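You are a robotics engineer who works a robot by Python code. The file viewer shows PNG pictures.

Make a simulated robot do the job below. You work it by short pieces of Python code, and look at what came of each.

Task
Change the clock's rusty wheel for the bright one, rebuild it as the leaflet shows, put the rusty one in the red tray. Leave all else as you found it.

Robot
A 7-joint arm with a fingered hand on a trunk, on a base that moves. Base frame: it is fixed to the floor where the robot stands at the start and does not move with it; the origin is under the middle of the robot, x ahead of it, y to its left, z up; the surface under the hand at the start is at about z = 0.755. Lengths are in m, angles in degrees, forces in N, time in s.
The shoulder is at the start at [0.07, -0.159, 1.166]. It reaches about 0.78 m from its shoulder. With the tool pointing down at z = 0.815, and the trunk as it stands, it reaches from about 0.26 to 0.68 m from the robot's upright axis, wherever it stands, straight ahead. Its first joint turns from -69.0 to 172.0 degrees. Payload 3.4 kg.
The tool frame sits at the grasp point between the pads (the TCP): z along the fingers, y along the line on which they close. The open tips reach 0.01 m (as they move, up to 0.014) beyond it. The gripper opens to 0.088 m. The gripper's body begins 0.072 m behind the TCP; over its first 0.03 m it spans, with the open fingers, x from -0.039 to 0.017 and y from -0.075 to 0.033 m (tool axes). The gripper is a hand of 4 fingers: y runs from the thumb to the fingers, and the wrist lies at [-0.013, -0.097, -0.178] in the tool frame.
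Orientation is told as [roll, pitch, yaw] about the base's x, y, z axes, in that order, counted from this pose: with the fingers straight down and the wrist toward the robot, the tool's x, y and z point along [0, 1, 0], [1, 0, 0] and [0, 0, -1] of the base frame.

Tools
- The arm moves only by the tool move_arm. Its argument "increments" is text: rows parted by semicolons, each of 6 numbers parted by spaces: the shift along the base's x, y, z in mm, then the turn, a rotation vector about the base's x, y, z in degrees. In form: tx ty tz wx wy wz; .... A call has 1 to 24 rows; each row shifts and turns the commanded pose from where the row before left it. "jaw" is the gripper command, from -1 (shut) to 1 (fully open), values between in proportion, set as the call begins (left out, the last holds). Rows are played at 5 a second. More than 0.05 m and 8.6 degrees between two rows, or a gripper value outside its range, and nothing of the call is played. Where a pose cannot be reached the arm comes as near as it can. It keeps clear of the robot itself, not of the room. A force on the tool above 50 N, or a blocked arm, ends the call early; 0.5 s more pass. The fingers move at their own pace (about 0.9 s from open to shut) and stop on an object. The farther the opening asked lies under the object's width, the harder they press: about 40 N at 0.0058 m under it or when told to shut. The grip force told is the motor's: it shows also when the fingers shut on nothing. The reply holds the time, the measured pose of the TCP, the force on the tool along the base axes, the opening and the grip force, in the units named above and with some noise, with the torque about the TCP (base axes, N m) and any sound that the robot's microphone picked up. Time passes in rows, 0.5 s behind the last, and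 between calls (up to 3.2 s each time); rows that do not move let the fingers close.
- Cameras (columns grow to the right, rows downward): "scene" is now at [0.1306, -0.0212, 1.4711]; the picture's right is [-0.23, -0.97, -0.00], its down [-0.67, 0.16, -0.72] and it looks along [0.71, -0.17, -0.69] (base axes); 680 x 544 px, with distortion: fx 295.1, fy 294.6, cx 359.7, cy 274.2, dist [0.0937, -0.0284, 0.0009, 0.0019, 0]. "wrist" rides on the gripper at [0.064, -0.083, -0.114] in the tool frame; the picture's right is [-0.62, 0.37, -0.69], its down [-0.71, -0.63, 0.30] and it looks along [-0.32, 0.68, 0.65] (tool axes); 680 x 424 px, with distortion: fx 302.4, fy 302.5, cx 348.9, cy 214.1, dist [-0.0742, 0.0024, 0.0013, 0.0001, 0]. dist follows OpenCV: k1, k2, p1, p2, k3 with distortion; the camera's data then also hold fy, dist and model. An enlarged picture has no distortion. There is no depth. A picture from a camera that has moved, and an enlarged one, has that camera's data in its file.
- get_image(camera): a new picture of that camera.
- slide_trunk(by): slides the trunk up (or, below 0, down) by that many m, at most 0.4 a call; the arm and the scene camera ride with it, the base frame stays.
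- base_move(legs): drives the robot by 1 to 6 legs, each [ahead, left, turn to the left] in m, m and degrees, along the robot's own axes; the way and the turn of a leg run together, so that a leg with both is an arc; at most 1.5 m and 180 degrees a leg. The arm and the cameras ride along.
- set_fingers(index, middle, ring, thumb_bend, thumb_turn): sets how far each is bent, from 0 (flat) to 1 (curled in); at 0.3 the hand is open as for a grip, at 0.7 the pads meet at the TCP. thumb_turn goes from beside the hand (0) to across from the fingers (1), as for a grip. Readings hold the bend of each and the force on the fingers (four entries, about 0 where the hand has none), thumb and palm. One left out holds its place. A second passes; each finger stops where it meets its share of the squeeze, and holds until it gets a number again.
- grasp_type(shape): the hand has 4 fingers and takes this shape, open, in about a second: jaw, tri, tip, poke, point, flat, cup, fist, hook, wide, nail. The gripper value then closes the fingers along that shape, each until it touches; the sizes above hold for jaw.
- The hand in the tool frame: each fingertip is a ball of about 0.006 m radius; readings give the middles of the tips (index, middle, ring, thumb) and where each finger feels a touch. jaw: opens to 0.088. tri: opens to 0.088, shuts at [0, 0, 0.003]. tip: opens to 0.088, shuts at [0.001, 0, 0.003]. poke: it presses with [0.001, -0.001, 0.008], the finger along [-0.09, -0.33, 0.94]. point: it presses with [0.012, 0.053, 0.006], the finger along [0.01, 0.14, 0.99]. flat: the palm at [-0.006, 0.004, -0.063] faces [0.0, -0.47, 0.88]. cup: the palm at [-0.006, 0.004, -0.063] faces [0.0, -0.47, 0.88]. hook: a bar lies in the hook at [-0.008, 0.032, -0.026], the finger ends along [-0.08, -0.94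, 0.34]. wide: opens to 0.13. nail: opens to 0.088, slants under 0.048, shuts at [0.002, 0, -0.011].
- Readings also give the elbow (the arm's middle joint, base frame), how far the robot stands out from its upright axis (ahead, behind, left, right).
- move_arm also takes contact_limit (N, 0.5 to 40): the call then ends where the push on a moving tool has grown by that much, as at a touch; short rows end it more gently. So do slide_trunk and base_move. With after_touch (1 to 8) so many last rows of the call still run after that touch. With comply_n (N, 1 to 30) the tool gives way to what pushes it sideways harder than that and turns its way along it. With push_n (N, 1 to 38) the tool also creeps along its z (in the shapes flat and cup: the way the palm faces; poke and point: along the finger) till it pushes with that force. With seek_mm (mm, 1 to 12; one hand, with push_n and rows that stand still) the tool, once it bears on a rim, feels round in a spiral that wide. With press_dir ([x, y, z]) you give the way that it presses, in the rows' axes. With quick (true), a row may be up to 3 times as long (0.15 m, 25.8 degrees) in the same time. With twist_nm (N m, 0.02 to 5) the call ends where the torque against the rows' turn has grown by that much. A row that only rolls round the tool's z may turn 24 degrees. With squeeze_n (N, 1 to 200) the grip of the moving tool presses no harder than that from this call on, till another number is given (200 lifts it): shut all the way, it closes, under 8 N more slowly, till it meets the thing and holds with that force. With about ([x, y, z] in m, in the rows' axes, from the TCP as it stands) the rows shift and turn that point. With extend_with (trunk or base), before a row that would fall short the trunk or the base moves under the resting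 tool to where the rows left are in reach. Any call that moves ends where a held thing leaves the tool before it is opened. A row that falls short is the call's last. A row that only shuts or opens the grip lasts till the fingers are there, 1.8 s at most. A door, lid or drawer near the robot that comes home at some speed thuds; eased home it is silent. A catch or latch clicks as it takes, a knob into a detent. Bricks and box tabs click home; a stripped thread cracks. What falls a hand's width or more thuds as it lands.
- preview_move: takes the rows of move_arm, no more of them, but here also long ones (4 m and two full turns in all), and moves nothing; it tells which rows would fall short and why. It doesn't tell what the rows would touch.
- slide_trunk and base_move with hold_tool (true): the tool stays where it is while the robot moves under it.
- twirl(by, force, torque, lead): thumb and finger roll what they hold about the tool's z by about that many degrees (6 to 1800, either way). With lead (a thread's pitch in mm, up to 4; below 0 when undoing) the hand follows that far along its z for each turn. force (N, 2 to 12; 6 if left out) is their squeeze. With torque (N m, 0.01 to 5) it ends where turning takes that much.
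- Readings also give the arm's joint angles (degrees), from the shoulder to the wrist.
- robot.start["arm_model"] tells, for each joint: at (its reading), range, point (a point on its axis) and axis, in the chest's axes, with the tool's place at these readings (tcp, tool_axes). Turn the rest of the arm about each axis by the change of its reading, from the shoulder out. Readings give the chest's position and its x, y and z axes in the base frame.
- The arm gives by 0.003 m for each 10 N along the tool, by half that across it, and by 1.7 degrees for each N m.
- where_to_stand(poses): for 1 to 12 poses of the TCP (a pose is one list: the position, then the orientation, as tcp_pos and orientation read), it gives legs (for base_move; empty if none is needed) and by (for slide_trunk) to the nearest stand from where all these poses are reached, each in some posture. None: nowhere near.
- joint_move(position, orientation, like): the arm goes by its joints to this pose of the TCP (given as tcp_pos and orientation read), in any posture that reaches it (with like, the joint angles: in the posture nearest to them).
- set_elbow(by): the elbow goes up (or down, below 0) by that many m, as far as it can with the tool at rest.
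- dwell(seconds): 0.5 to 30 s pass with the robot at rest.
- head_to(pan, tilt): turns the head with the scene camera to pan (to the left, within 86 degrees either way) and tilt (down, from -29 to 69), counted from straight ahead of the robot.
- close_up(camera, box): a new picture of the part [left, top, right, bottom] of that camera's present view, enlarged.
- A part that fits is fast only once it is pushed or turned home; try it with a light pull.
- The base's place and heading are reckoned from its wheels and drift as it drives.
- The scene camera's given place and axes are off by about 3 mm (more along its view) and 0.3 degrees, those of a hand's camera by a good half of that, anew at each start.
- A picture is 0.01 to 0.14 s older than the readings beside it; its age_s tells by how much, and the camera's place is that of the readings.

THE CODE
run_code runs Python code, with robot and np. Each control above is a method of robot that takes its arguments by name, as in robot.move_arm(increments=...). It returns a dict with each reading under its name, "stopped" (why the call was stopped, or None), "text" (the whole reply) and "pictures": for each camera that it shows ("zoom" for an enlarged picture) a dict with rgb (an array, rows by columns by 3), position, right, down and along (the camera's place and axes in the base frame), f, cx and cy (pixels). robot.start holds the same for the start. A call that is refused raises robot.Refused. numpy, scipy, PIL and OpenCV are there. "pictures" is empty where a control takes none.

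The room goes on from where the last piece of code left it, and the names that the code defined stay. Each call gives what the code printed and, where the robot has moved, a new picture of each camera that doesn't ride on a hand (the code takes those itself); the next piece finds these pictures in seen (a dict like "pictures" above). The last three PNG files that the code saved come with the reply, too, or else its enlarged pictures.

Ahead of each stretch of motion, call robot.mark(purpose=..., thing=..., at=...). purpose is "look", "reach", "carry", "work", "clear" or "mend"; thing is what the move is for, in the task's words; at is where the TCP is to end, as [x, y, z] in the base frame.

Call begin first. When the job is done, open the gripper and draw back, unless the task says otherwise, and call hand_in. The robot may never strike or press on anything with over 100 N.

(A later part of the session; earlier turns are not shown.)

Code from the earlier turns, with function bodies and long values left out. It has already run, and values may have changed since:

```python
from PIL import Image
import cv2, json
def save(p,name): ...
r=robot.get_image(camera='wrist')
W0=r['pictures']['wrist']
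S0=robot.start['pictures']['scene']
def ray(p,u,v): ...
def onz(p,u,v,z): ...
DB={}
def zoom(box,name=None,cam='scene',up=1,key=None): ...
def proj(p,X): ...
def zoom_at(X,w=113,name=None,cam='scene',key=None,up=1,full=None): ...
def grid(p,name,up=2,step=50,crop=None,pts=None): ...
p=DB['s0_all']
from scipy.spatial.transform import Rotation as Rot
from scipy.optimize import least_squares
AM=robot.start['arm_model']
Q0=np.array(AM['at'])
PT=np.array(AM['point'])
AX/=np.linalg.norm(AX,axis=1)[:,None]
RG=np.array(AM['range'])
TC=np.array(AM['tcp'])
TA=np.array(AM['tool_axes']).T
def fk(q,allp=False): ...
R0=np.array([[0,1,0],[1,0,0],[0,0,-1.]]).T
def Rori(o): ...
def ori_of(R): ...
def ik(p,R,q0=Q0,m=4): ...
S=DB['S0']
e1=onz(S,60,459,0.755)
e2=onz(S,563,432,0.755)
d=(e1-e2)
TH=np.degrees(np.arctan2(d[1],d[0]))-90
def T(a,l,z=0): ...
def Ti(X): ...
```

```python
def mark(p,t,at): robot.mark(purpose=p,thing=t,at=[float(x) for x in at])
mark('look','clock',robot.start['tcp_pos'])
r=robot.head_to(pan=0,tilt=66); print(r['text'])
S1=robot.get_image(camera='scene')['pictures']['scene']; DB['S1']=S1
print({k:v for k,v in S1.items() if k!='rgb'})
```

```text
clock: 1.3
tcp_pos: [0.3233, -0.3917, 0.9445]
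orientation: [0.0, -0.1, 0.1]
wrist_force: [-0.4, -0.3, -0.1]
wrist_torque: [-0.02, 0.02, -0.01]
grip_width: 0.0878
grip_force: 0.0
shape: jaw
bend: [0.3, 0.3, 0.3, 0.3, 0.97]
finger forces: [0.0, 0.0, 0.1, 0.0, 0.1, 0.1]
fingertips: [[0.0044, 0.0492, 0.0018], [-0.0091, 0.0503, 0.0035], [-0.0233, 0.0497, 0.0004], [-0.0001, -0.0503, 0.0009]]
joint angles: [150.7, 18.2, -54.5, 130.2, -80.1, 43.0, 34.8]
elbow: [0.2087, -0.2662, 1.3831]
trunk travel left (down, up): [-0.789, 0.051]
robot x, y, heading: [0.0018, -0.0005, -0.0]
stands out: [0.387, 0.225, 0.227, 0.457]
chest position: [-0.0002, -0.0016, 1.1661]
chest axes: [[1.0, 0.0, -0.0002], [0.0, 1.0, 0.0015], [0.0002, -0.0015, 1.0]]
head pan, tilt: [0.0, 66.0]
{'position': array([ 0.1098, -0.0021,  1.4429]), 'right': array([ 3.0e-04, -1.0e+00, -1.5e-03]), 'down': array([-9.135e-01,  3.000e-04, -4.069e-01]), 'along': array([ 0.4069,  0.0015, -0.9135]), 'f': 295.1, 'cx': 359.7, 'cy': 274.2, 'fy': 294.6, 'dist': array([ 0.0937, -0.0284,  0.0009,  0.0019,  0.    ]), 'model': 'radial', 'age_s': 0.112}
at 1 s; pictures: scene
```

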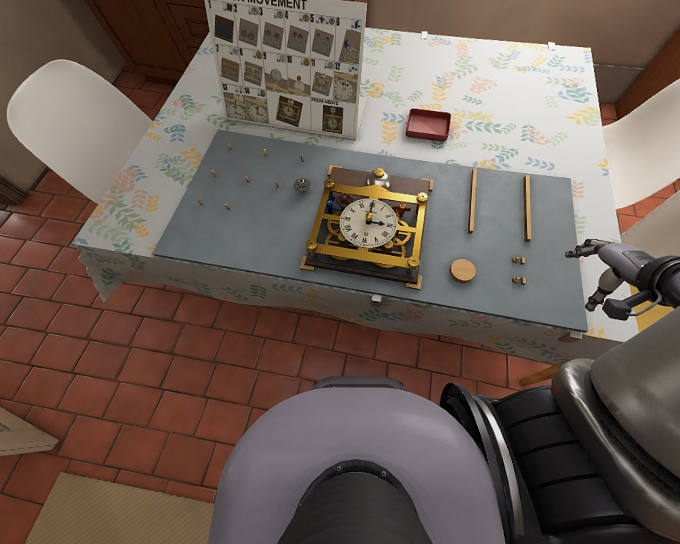

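```python
zoom([305,155,440,290],key='s1_all')
zoom([315,160,428,250],key='s1_top'); zoom([295,200,408,290],key='s1_bl'); zoom([325,200,438,290],key='s1_br'); zoom([245,140,358,230],key='s1_bright')
def test_stand(a0,l0,h,dz,poses):
    out=[]
    B=T(a0,l0,1.166+dz); Rb=Rot.from_euler('z',TH+h,degrees=True).as_matrix()
    for n,(a,l,z,yaw) in poses.items():
        p=Rb.T@(T(a,l,z)-B); R=Rb.T@Rori([0,0,TH+yaw])
        q,e=ik(p,R)
        out.append((n,e,q))
    return out
P=dict(nTL=(.602,.194,.85,70),nTR=(.603,-.042,.85,70),nBL=(.422,.193,.85,70),nBR=(.421,-.043,.85,70),nBRup=(.421,-.043,.9,70),ctr=(.507,.075,.85,70),ctr90=(.507,.075,.85,90),ctr0=(.507,.075,.85,0),
 rail=(.693,-.26,.785,45),rail90=(.693,-.26,.785,90),rail0=(.693,-.26,.785,0),bright=(.63,.29,.80,70),p6=(.632,.363,.8,70),rest=(.43,.3,.765,70),disc=(.459,-.1725,.77,70),hr=(.46,-.3,.77,70))
for st in [(0.12,0.10,0,0),(0.14,0.10,0,-0.08),(0.15,0.07,0,-0.08),(0.13,0.10,10,-0.08)]:
    print(st)
    for n,e,q in test_stand(*st,P): print('  ',n,round(e,1),q.round(0))
```

```text
(0.12, 0.1, 0, 0)
   nTL 0.0 [104.  12.  44.  91. -60. -12. -15.]
   nTR 0.0 [ 120.    3.  -12.   97. -104.   47.   35.]
   nBL 0.0 [131. -19.  27. 129. -27.  33. -14.]
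   nBR 0.0 [128.   6. -17. 137. -79.  48. -10.]
   nBRup 5.0 [133. -13. -26. 140. -84.  65.   4.]
   ctr 0.0 [128. -15.  -1. 122. -69.  44.  15.]
   ctr90 0.0 [ 126.    1.    7.  114. -105.   32.   22.]
   ctr0 0.0 [132. -19.  20. 132.  28.  40.  -2.]
   rail 0.0 [  84.   24.  -25.   35. -102.   61.   68.]
   rail90 36.1 [  75.   27.  -12.   11. -128.   79.   49.]
   rail0 0.0 [102.  21. -14.  69. -79.  22.  65.]
   bright 0.0 [ 88.  -6.  50.  60. -52. -19. -24.]
   p6 0.0 [ 72. -19.  72.  34. -73. -34. -25.]
   rest 0.0 [100. -19.  36. 101.  10.  25. -62.]
   disc 0.0 [109.  22. -25. 105. -99.  54.   1.]
   hr 0.0 [ 100.   32.  -34.   80. -109.   70.   11.]
(0.14, 0.1, 0, -0.08)
   nTL 0.0 [137. -18.  15. 101. -99.  28.  60.]
   nTR 0.0 [ 134.   -4.  -18.  107. -104.   54.   39.]
   nBL 0.0 [155. -19.  35. 139. -40.  29.  10.]
   nBR 22.6 [134. -19. -32. 140. -92.  74.  11.]
   nBRup 27.8 [ 148.  -19.  -32.  140. -105.   73.   23.]
   ctr 0.0 [147. -11.   4. 132. -80.  39.  26.]
   ctr90 0.0 [ 144.  -15.    0.  124. -100.   49.   28.]
   ctr0 6.7 [155. -19.  27. 140.  37.  26.  -5.]
   rail 0.0 [ 107.   23.  -25.   61. -111.   58.   62.]
   rail90 11.5 [  82.   29.  -19.   11. -125.   92.   53.]
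   rail0 0.0 [119.  20. -20.  85. -83.  23.  65.]
   bright 0.0 [105.  -4.  48.  77. -51. -18. -13.]
   p6 0.0 [ 99. -17.  50.  58. -47. -24. -15.]
   rest 0.0 [119. -19.  44. 114.  17.  25. -57.]
   disc 0.0 [ 128.   21.  -33.  119. -108.   53.    4.]
   hr 0.0 [ 120.   31.  -43.   94. -119.   69.   11.]
(0.15, 0.07, 0, -0.08)
   nTL 0.0 [119.   9.  45. 100. -58. -13.  -4.]
   nTR 0.0 [ 136.   -6.  -13.  111. -101.   50.   39.]
   nBL 0.0 [153. -19.  41. 137. -28.  25.   2.]
   nBR 34.8 [138. -19. -24. 140. -92.  69.  16.]
   nBRup 40.4 [ 152.  -19.  -24.  140. -105.   68.   30.]
   ctr 0.0 [149. -14.  10. 133. -74.  37.  25.]
   ctr90 0.0 [146. -14.   7. 126. -97.  44.  29.]
   ctr0 0.5 [155. -19.  34. 140.  47.  30. -10.]
   rail 0.0 [ 110.   17.  -29.   71. -103.   57.   56.]
   rail90 0.0 [  87.   19.  -43.   27. -104.   93.   46.]
   rail0 0.0 [122.  17. -19.  92. -71.  22.  54.]
   bright 0.0 [105.  -9.  48.  74. -51. -17.  -9.]
   p6 0.0 [ 92. -19.  60.  52. -64. -31.  -7.]
   rest 0.0 [113. -19.  49. 110.  31.  28. -75.]
   disc 0.0 [ 130.   20.  -30.  125. -104.   49.    0.]
   hr 0.0 [ 123.   29.  -42.  102. -118.   64.    8.]
(0.13, 0.1, 10, -0.08)
   nTL 0.0 [138. -16.   3. 107. -88.  35.  53.]
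   nTR 0.0 [ 135.    3.  -28.  111. -103.   56.   36.]
   nBL 12.9 [153. -15.  25. 140. -46.  28.  16.]
   nBR 27.6 [121. -17. -49. 140. -90.  87.   7.]
   nBRup 33.2 [ 133.  -19.  -52.  140. -102.   87.   16.]
   ctr 0.0 [147.  -5.  -7. 136. -80.  41.  22.]
   ctr90 0.0 [ 144.   -6.   -9.  129. -100.   48.   24.]
   ctr0 21.8 [154. -19.  16. 140.  35.  19.  -1.]
   rail 0.0 [ 110.   33.  -32.   63. -109.   60.   58.]
   rail90 7.7 [  81.   40.  -24.   11. -120.   94.   51.]
   rail0 0.0 [124.  32. -27.  87. -83.  23.  61.]
   bright 0.0 [108.   8.  43.  84. -55. -14.  -7.]
   p6 0.0 [103.  -5.  45.  68. -48. -19. -10.]
   rest 0.0 [125. -19.  34. 119.   0.  27. -30.]
   disc 0.0 [ 130.   30.  -44.  119. -109.   55.    1.]
   hr 0.0 [ 125.   43.  -52.   93. -121.   70.   10.]
at 1 s; pictures: 028_zoom.png, 029_zoom.png, 030_zoom.png
```

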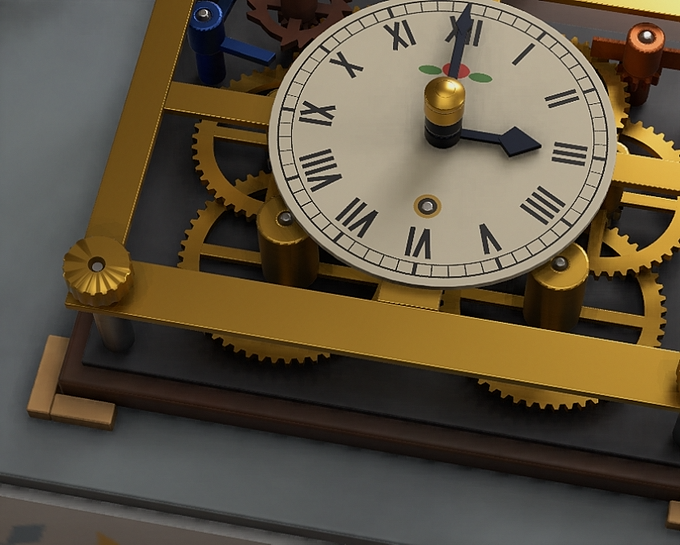

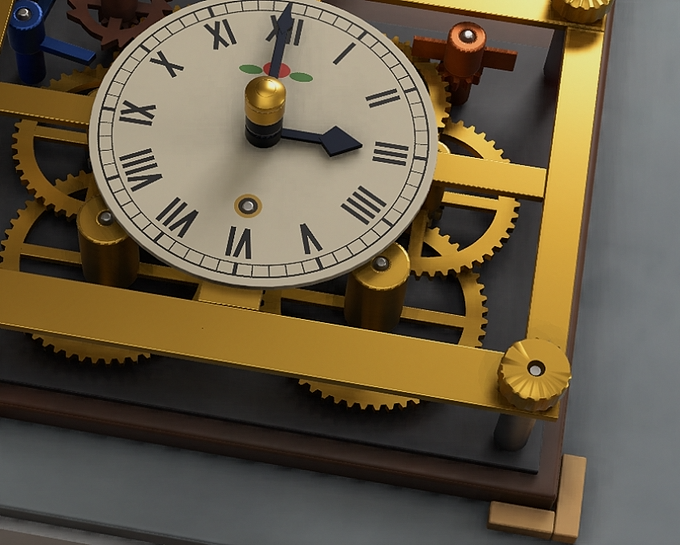

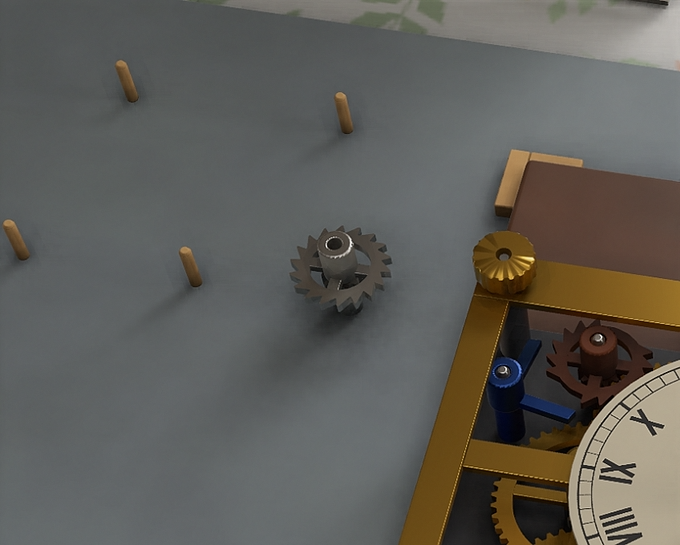

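```python
def show(r,keys=('clock','tcp_pos','orientation','wrist_force','wrist_torque','grip_width','grip_force','finger forces','joint angles')):
    print(' | '.join(f"{k}: {r[k]}" for k in keys if k in r), '| stopped:',r['stopped'])
    for line in r['text'].split('\n'):
        if line.split(':')[0] not in ('clock','tcp_pos','orientation','wrist_force','wrist_torque','grip_width','grip_force','shape','bend','finger forces','fingertips','joint angles','elbow','trunk travel left (down, up)','robot x, y, heading','stands out','chest position','chest axes','head pan, tilt') and line.strip(): print('   >',line)
mark('reach','clock',T(0.433,-0.307,0.944))
r=robot.base_move(legs=[[0.117,0.075,-10.8]]); print(r['text'])
S2=robot.get_image(camera='scene')['pictures']['scene']; DB['S2']=S2
print({k:v for k,v in S2.items() if k!='rgb'})
```

```text
clock: 3.0
tcp_pos: [0.3673, -0.3839, 0.9436]
orientation: [0.1, 0.0, -10.9]
wrist_force: [0.0, 0.1, -0.1]
wrist_torque: [-0.02, -0.03, -0.01]
grip_width: 0.0878
grip_force: 0.0
shape: jaw
bend: [0.3, 0.3, 0.3, 0.3, 0.97]
finger forces: [0.0, 0.0, 0.1, 0.1, 0.0, 0.0]
fingertips: [[0.0044, 0.0492, 0.0018], [-0.0091, 0.0503, 0.0035], [-0.0233, 0.0497, 0.0004], [-0.0001, -0.0503, 0.0009]]
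joint angles: [150.7, 18.2, -54.5, 130.2, -80.1, 43.1, 34.7]
elbow: [0.2771, -0.2404, 1.3821]
trunk travel left (down, up): [-0.789, 0.051]
robot x, y, heading: [0.1258, 0.0623, -11.0]
stands out: [0.387, 0.251, 0.257, 0.456]
chest position: [0.1241, 0.0618, 1.166]
chest axes: [[0.9821, -0.1886, -0.0008], [0.1886, 0.9821, 0.001], [0.0006, -0.0011, 1.0]]
head pan, tilt: [0.0, 66.0]
{'position': array([0.2323, 0.0399, 1.4429]), 'right': array([-0.1882, -0.9821, -0.001 ]), 'down': array([-0.8974,  0.1723, -0.4062]), 'along': array([ 0.3991, -0.0756, -0.9138]), 'f': 295.1, 'cx': 359.7, 'cy': 274.2, 'fy': 294.6, 'dist': array([ 0.0937, -0.0284,  0.0009,  0.0019,  0.    ]), 'model': 'radial', 'age_s': 0.097}
at 3 s; pictures: scene
```

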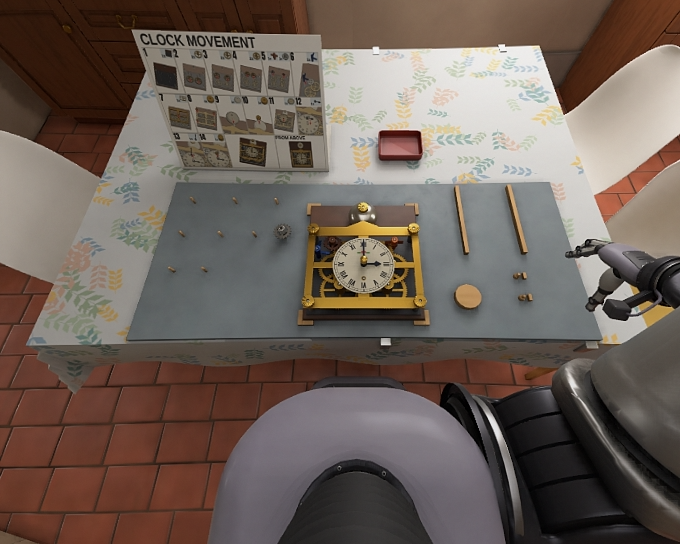

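```python
zoom([292,195,442,330],key='s2_all')
zoom([298,198,411,288],key='s2_tl'); zoom([322,198,435,288],key='s2_tr'); zoom([294,240,407,330],key='s2_bl'); zoom([324,240,437,330],key='s2_br'); zoom([235,185,348,275],key='s2_bright')
zoom([440,240,553,330],key='s2_rest');zoom([435,175,548,265],key='s2_rails');zoom([345,100,458,190],key='s2_tray')
grid(DB['s2_tl'],'a.png');grid(DB['s2_br'],'b.png');grid(DB['s2_bright'],'c.png')
```

```text
at 3 s; pictures: a.png, b.png, c.png
```

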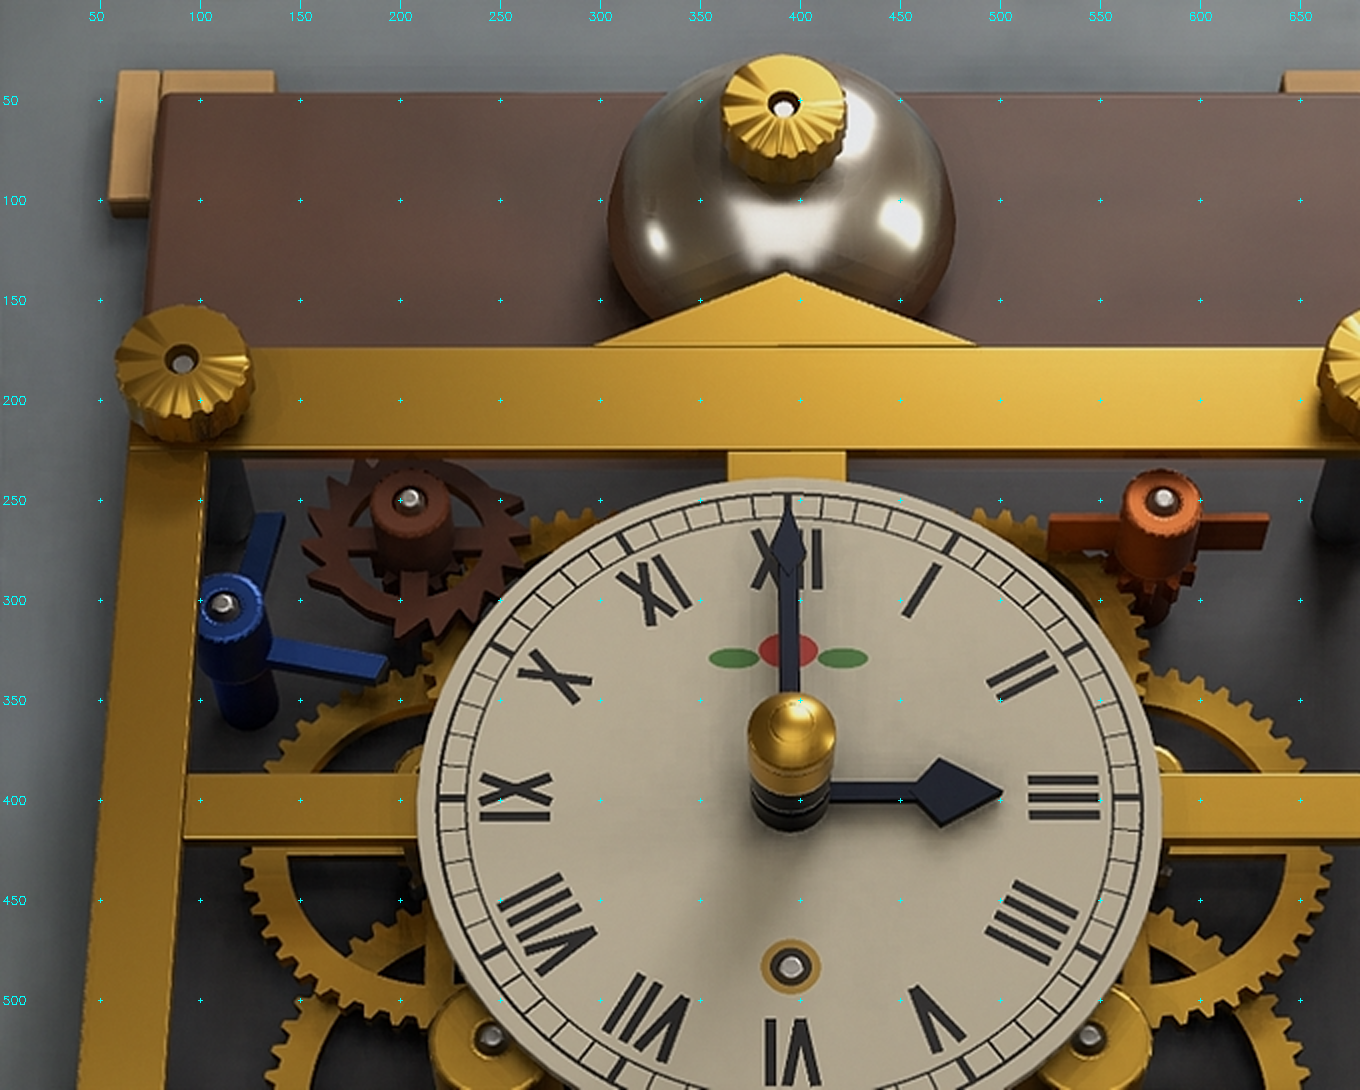

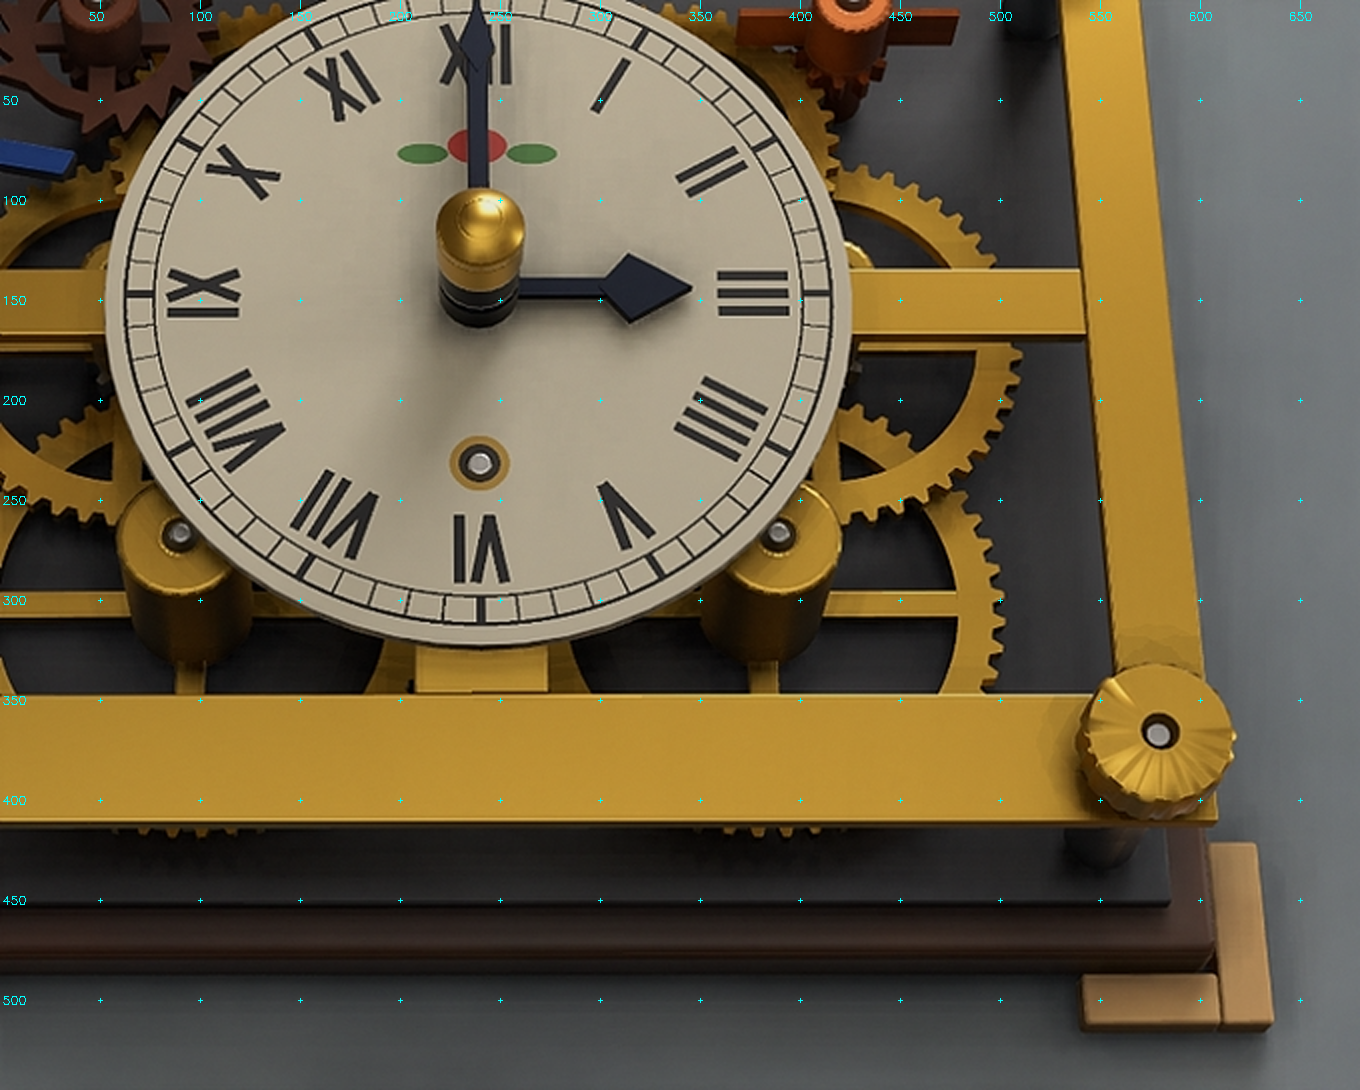

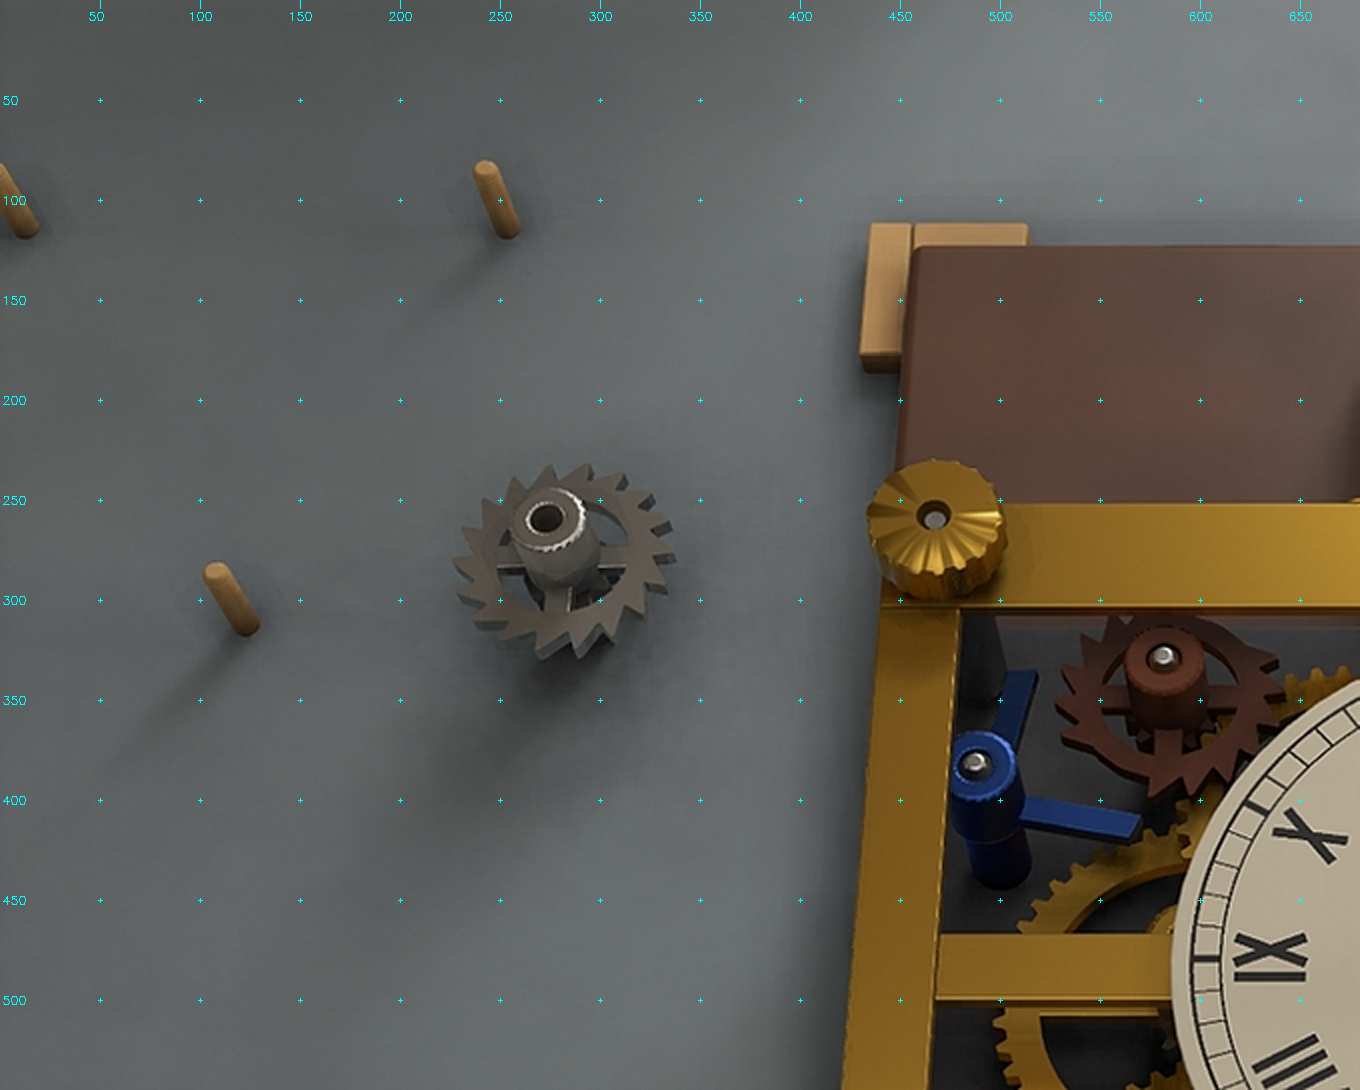

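```python
zoom([160,95,250,165],'a.png',up=2)
zoom([240,45,330,115],'b.png',up=2)
zoom([230,105,325,175],'c.png',up=2)
```

```text
at 3 s; pictures: a.png, b.png, c.png
```

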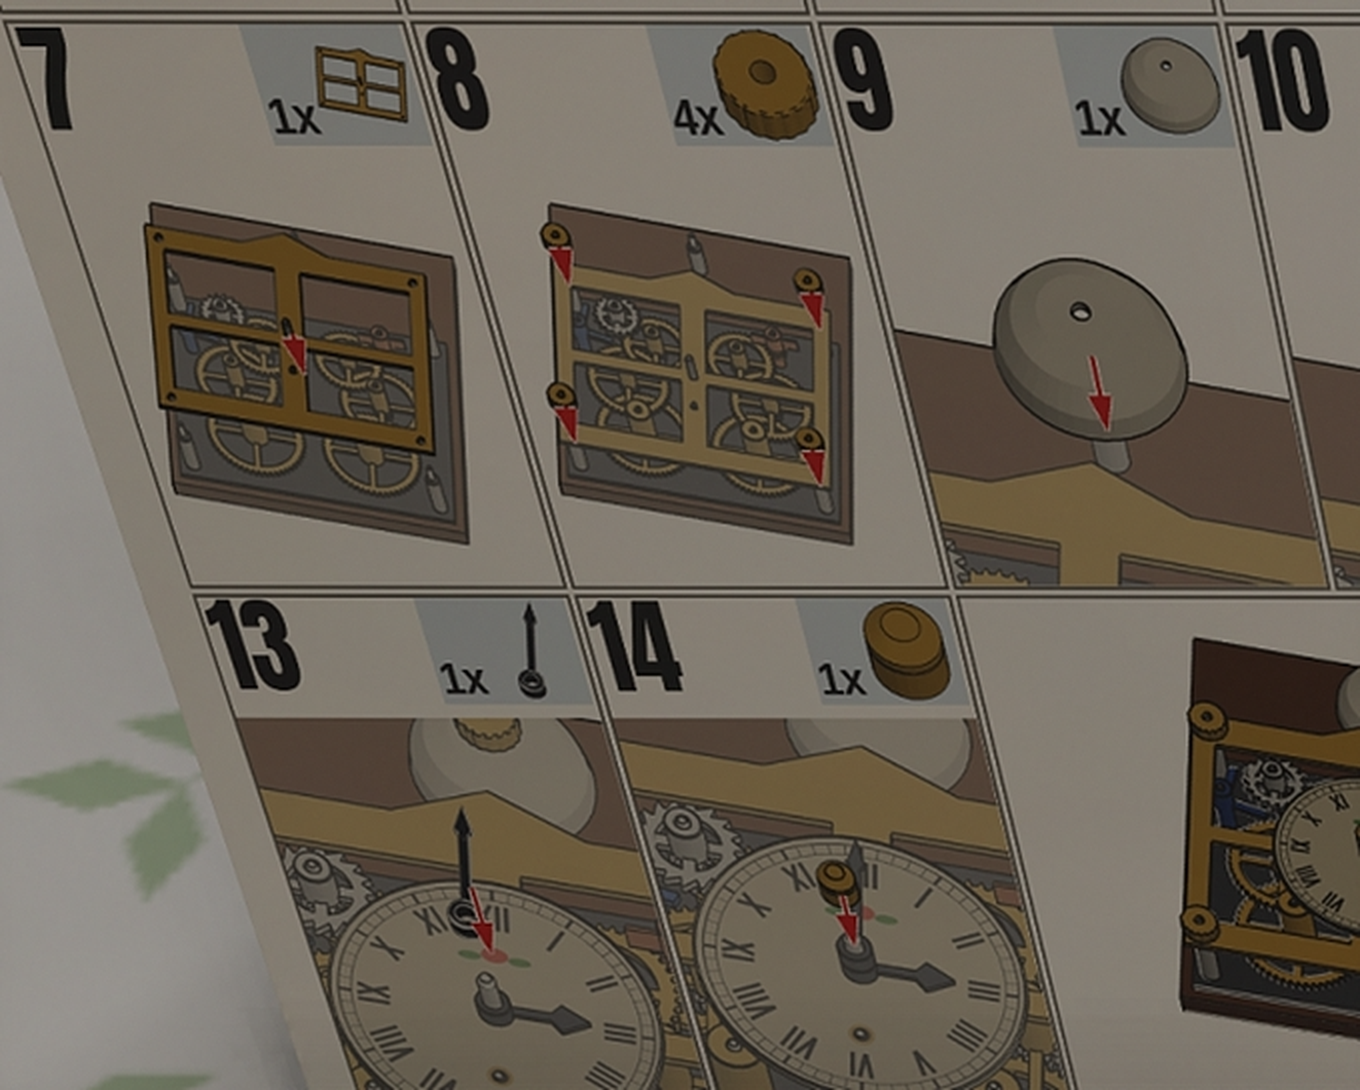

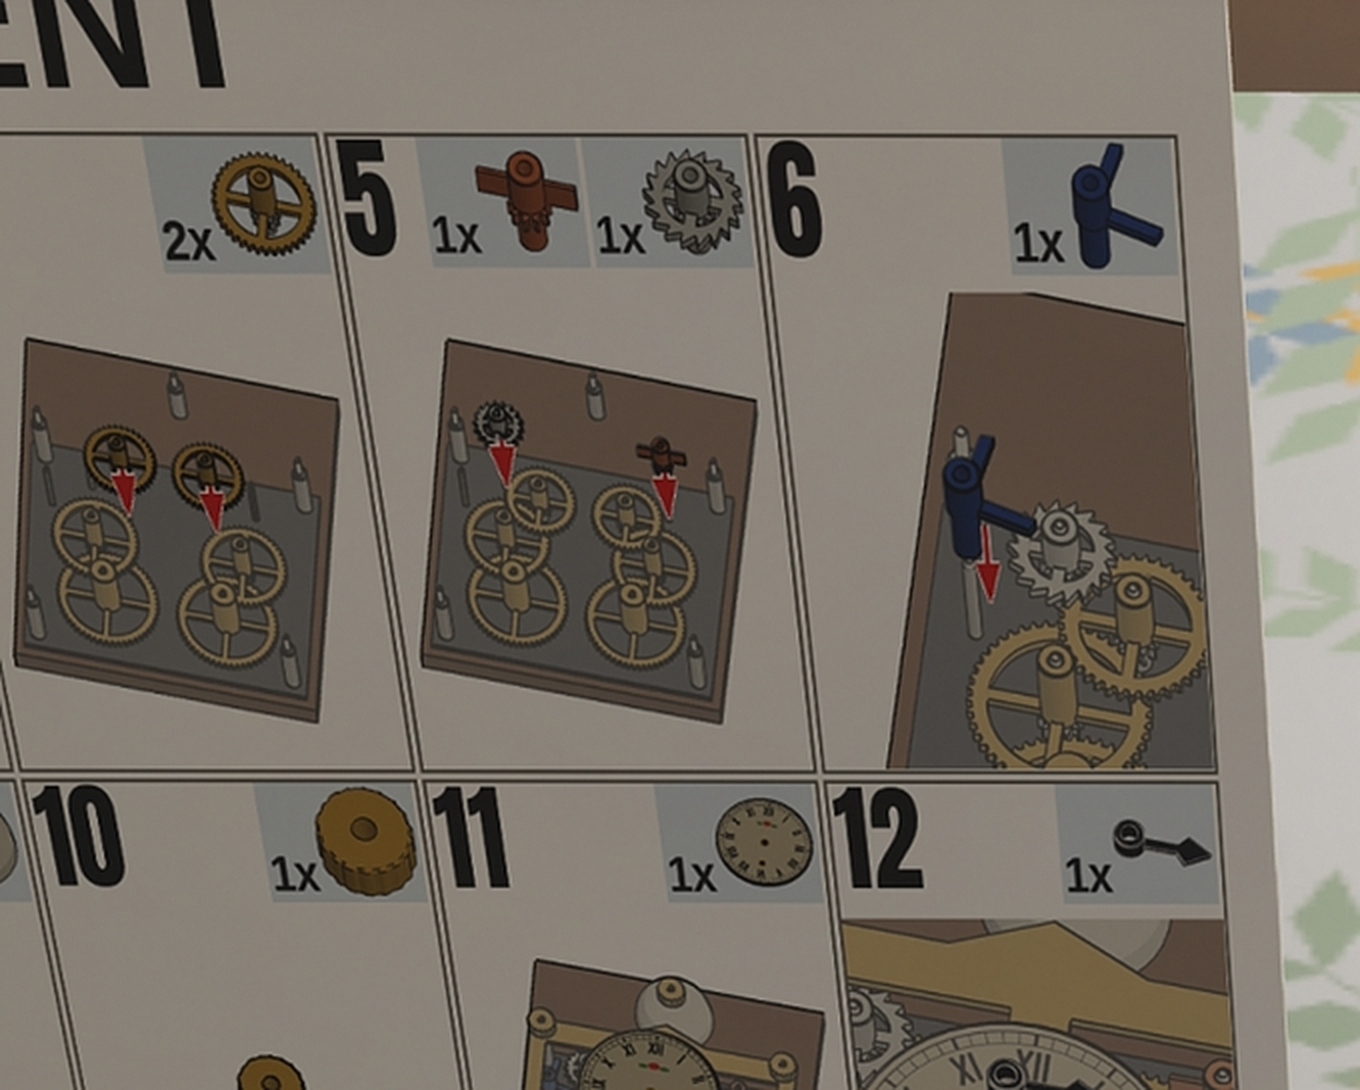

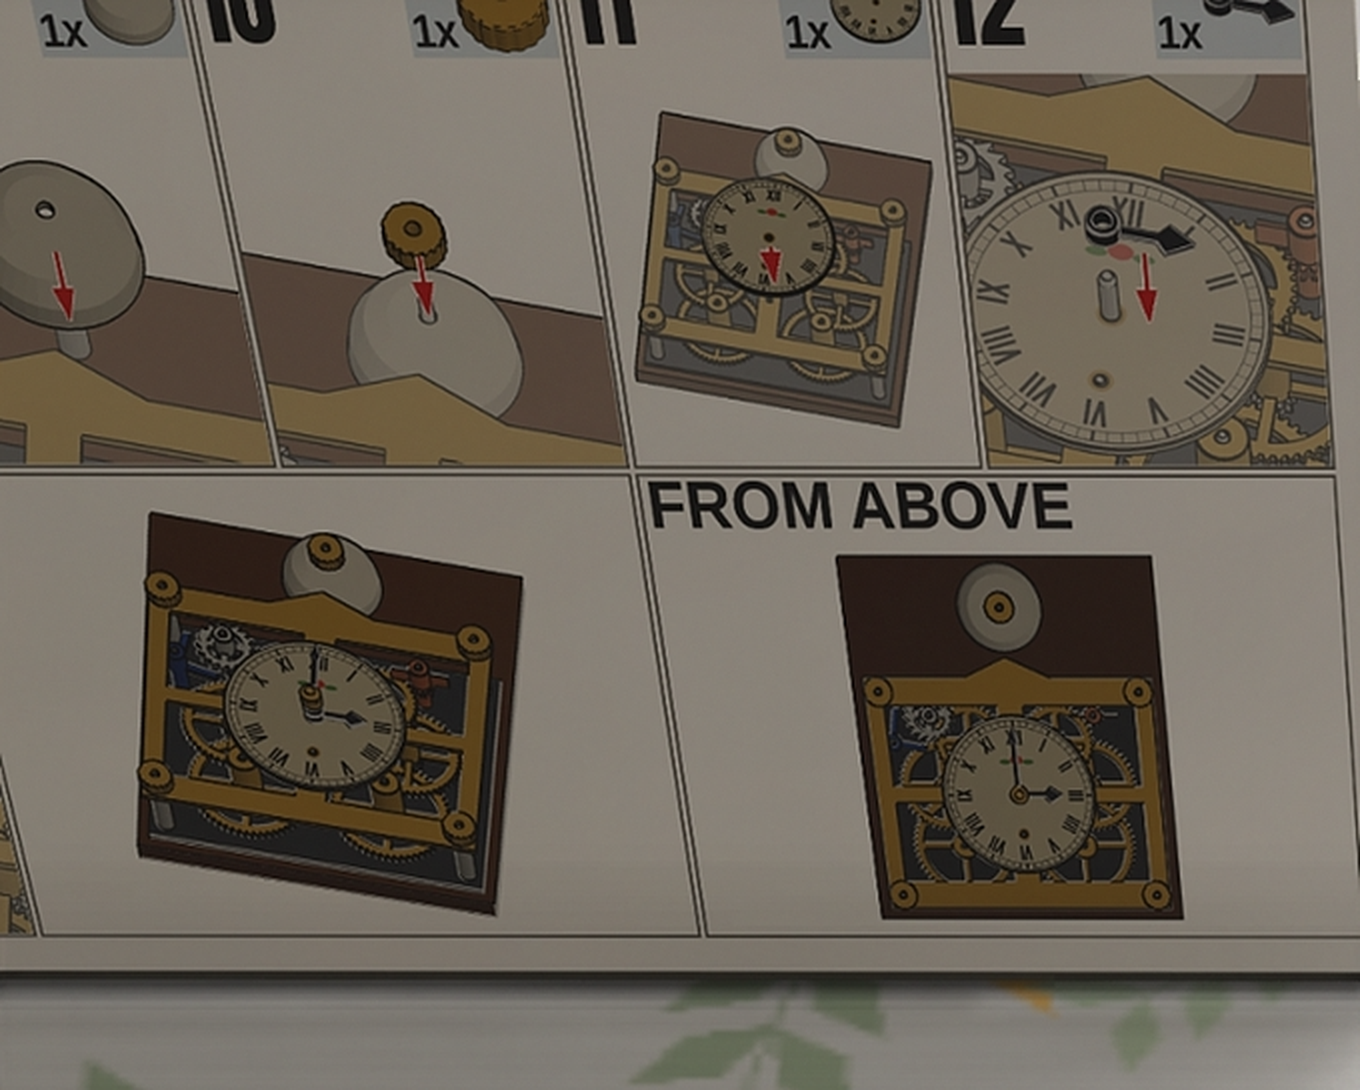

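```python
def tri(obs):
    A=np.zeros((3,3)); b=np.zeros(3); L=[]
    for p,u,v in obs:
        p=DB[p] if isinstance(p,str) else p
        o,d=ray(p,u,v); M=np.eye(3)-np.outer(d,d); A+=M; b+=M@o; L.append((o,M))
    X=np.linalg.solve(A,b); return X,[round(np.linalg.norm(M@(X-o))*1000,2) for o,M in L]
F={'nutTL':[('s0_top',94.5,188.5),('s2_tl',90.5,179)],
'bellnut':[('s0_top',381,71.5),('s2_tl',391.5,51)],
'rustypin':[('s0_top',198,250),('s2_tl',205,248)],
'anchorpin':[('s0_top',106,301),('s2_tl',111,301.5)],
'flypin':[('s0_top',549,237),('s2_tl',582,248.5)],
'dialpin':[('s0_top',361.5,459.5),('s2_tl',395.5,483)],
'pedi':[('s0_top',378,143.5),('s2_tl',392.5,136)],
'cap':[('s0_top',360,334),('s2_tl',396,360)],
'htip':[('s0_top',466.5,371.5),('s2_tl',501.5,396)],
'mtip':[('s0_top',371.5,240),('s2_tl',393.5,248)],
'fTLin':[('s0_top',104,231.5),('s2_tl',103,225)],
'xbarL':[('s0_top',80,379.5),('s2_tl',92.5,386.5)],
'blockTL':[('s0_top',94,77),('s2_tl',59.5,35)],
'dialIX':[('s0_top',205,386),('s2_tl',225.5,398.5)],
'dialIII':[('s0_top',525.5,372),('s2_tl',563,398.5)],
'brighthub':[('s0_bright',289,234.5),('s2_bright',273,258.5)],
'p6top':[('s0_bright',133,268.5),('s2_bright',107.5,285)],
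'p6bot':[('s0_bright',147.5,296.5),('s2_bright',123,312)],
'p3top':[('s0_bright',286,87.5),('s2_bright',242.5,84)],
'p3bot':[('s0_bright',296.5,115.5),('s2_bright',254,114)],
}
for n,o in F.items():
    X,e=tri(o); print(n,Ti(X).round(4),e)
grid(DB['s2_bl'],'a.png');grid(DB['s2_tr'],'b.png');grid(DB['s2_rails'],'c.png')
```

```text
nutTL [0.6046 0.1936 0.849 ] [np.float64(1.09), np.float64(1.09)]
bellnut [0.6722 0.0751 0.84  ] [np.float64(1.1), np.float64(1.1)]
rustypin [0.5823 0.1494 0.8333] [np.float64(1.31), np.float64(1.31)]
anchorpin [0.5597 0.1854 0.8313] [np.float64(1.02), np.float64(1.02)]
flypin [5.815e-01 4.000e-04 8.341e-01] [np.float64(1.1), np.float64(1.1)]
dialpin [0.4783 0.0748 0.8406] [np.float64(1.03), np.float64(1.03)]
pedi [0.6313 0.0749 0.8389] [np.float64(1.05), np.float64(1.05)]
cap [0.5135 0.0745 0.8714] [np.float64(0.72), np.float64(0.72)]
htip [0.5123 0.0349 0.8438] [np.float64(0.92), np.float64(0.92)]
mtip [0.5755 0.0749 0.845 ] [np.float64(0.96), np.float64(0.96)]
fTLin [0.5906 0.1896 0.8374] [np.float64(1.2), np.float64(1.2)]
xbarL [0.522  0.1899 0.8331] [np.float64(0.8), np.float64(0.8)]
blockTL [0.7248 0.2251 0.7818] [np.float64(1.27), np.float64(1.27)]
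dialIX [0.515  0.1388 0.8365] [np.float64(1.01), np.float64(1.01)]
dialIII [0.5123 0.0117 0.8418] [np.float64(0.89), np.float64(0.89)]
brighthub [0.628  0.2808 0.8115] [np.float64(1.29), np.float64(1.29)]
p6top [0.6316 0.3583 0.7855] [np.float64(1.39), np.float64(1.39)]
p6bot [0.6325 0.3593 0.7621] [np.float64(1.34), np.float64(1.34)]
p3top [0.7308 0.3097 0.7937] [np.float64(1.37), np.float64(1.37)]
p3bot [0.731  0.3101 0.772 ] [np.float64(1.35), np.float64(1.35)]
at 3 s; pictures: a.png, b.png, c.png
```

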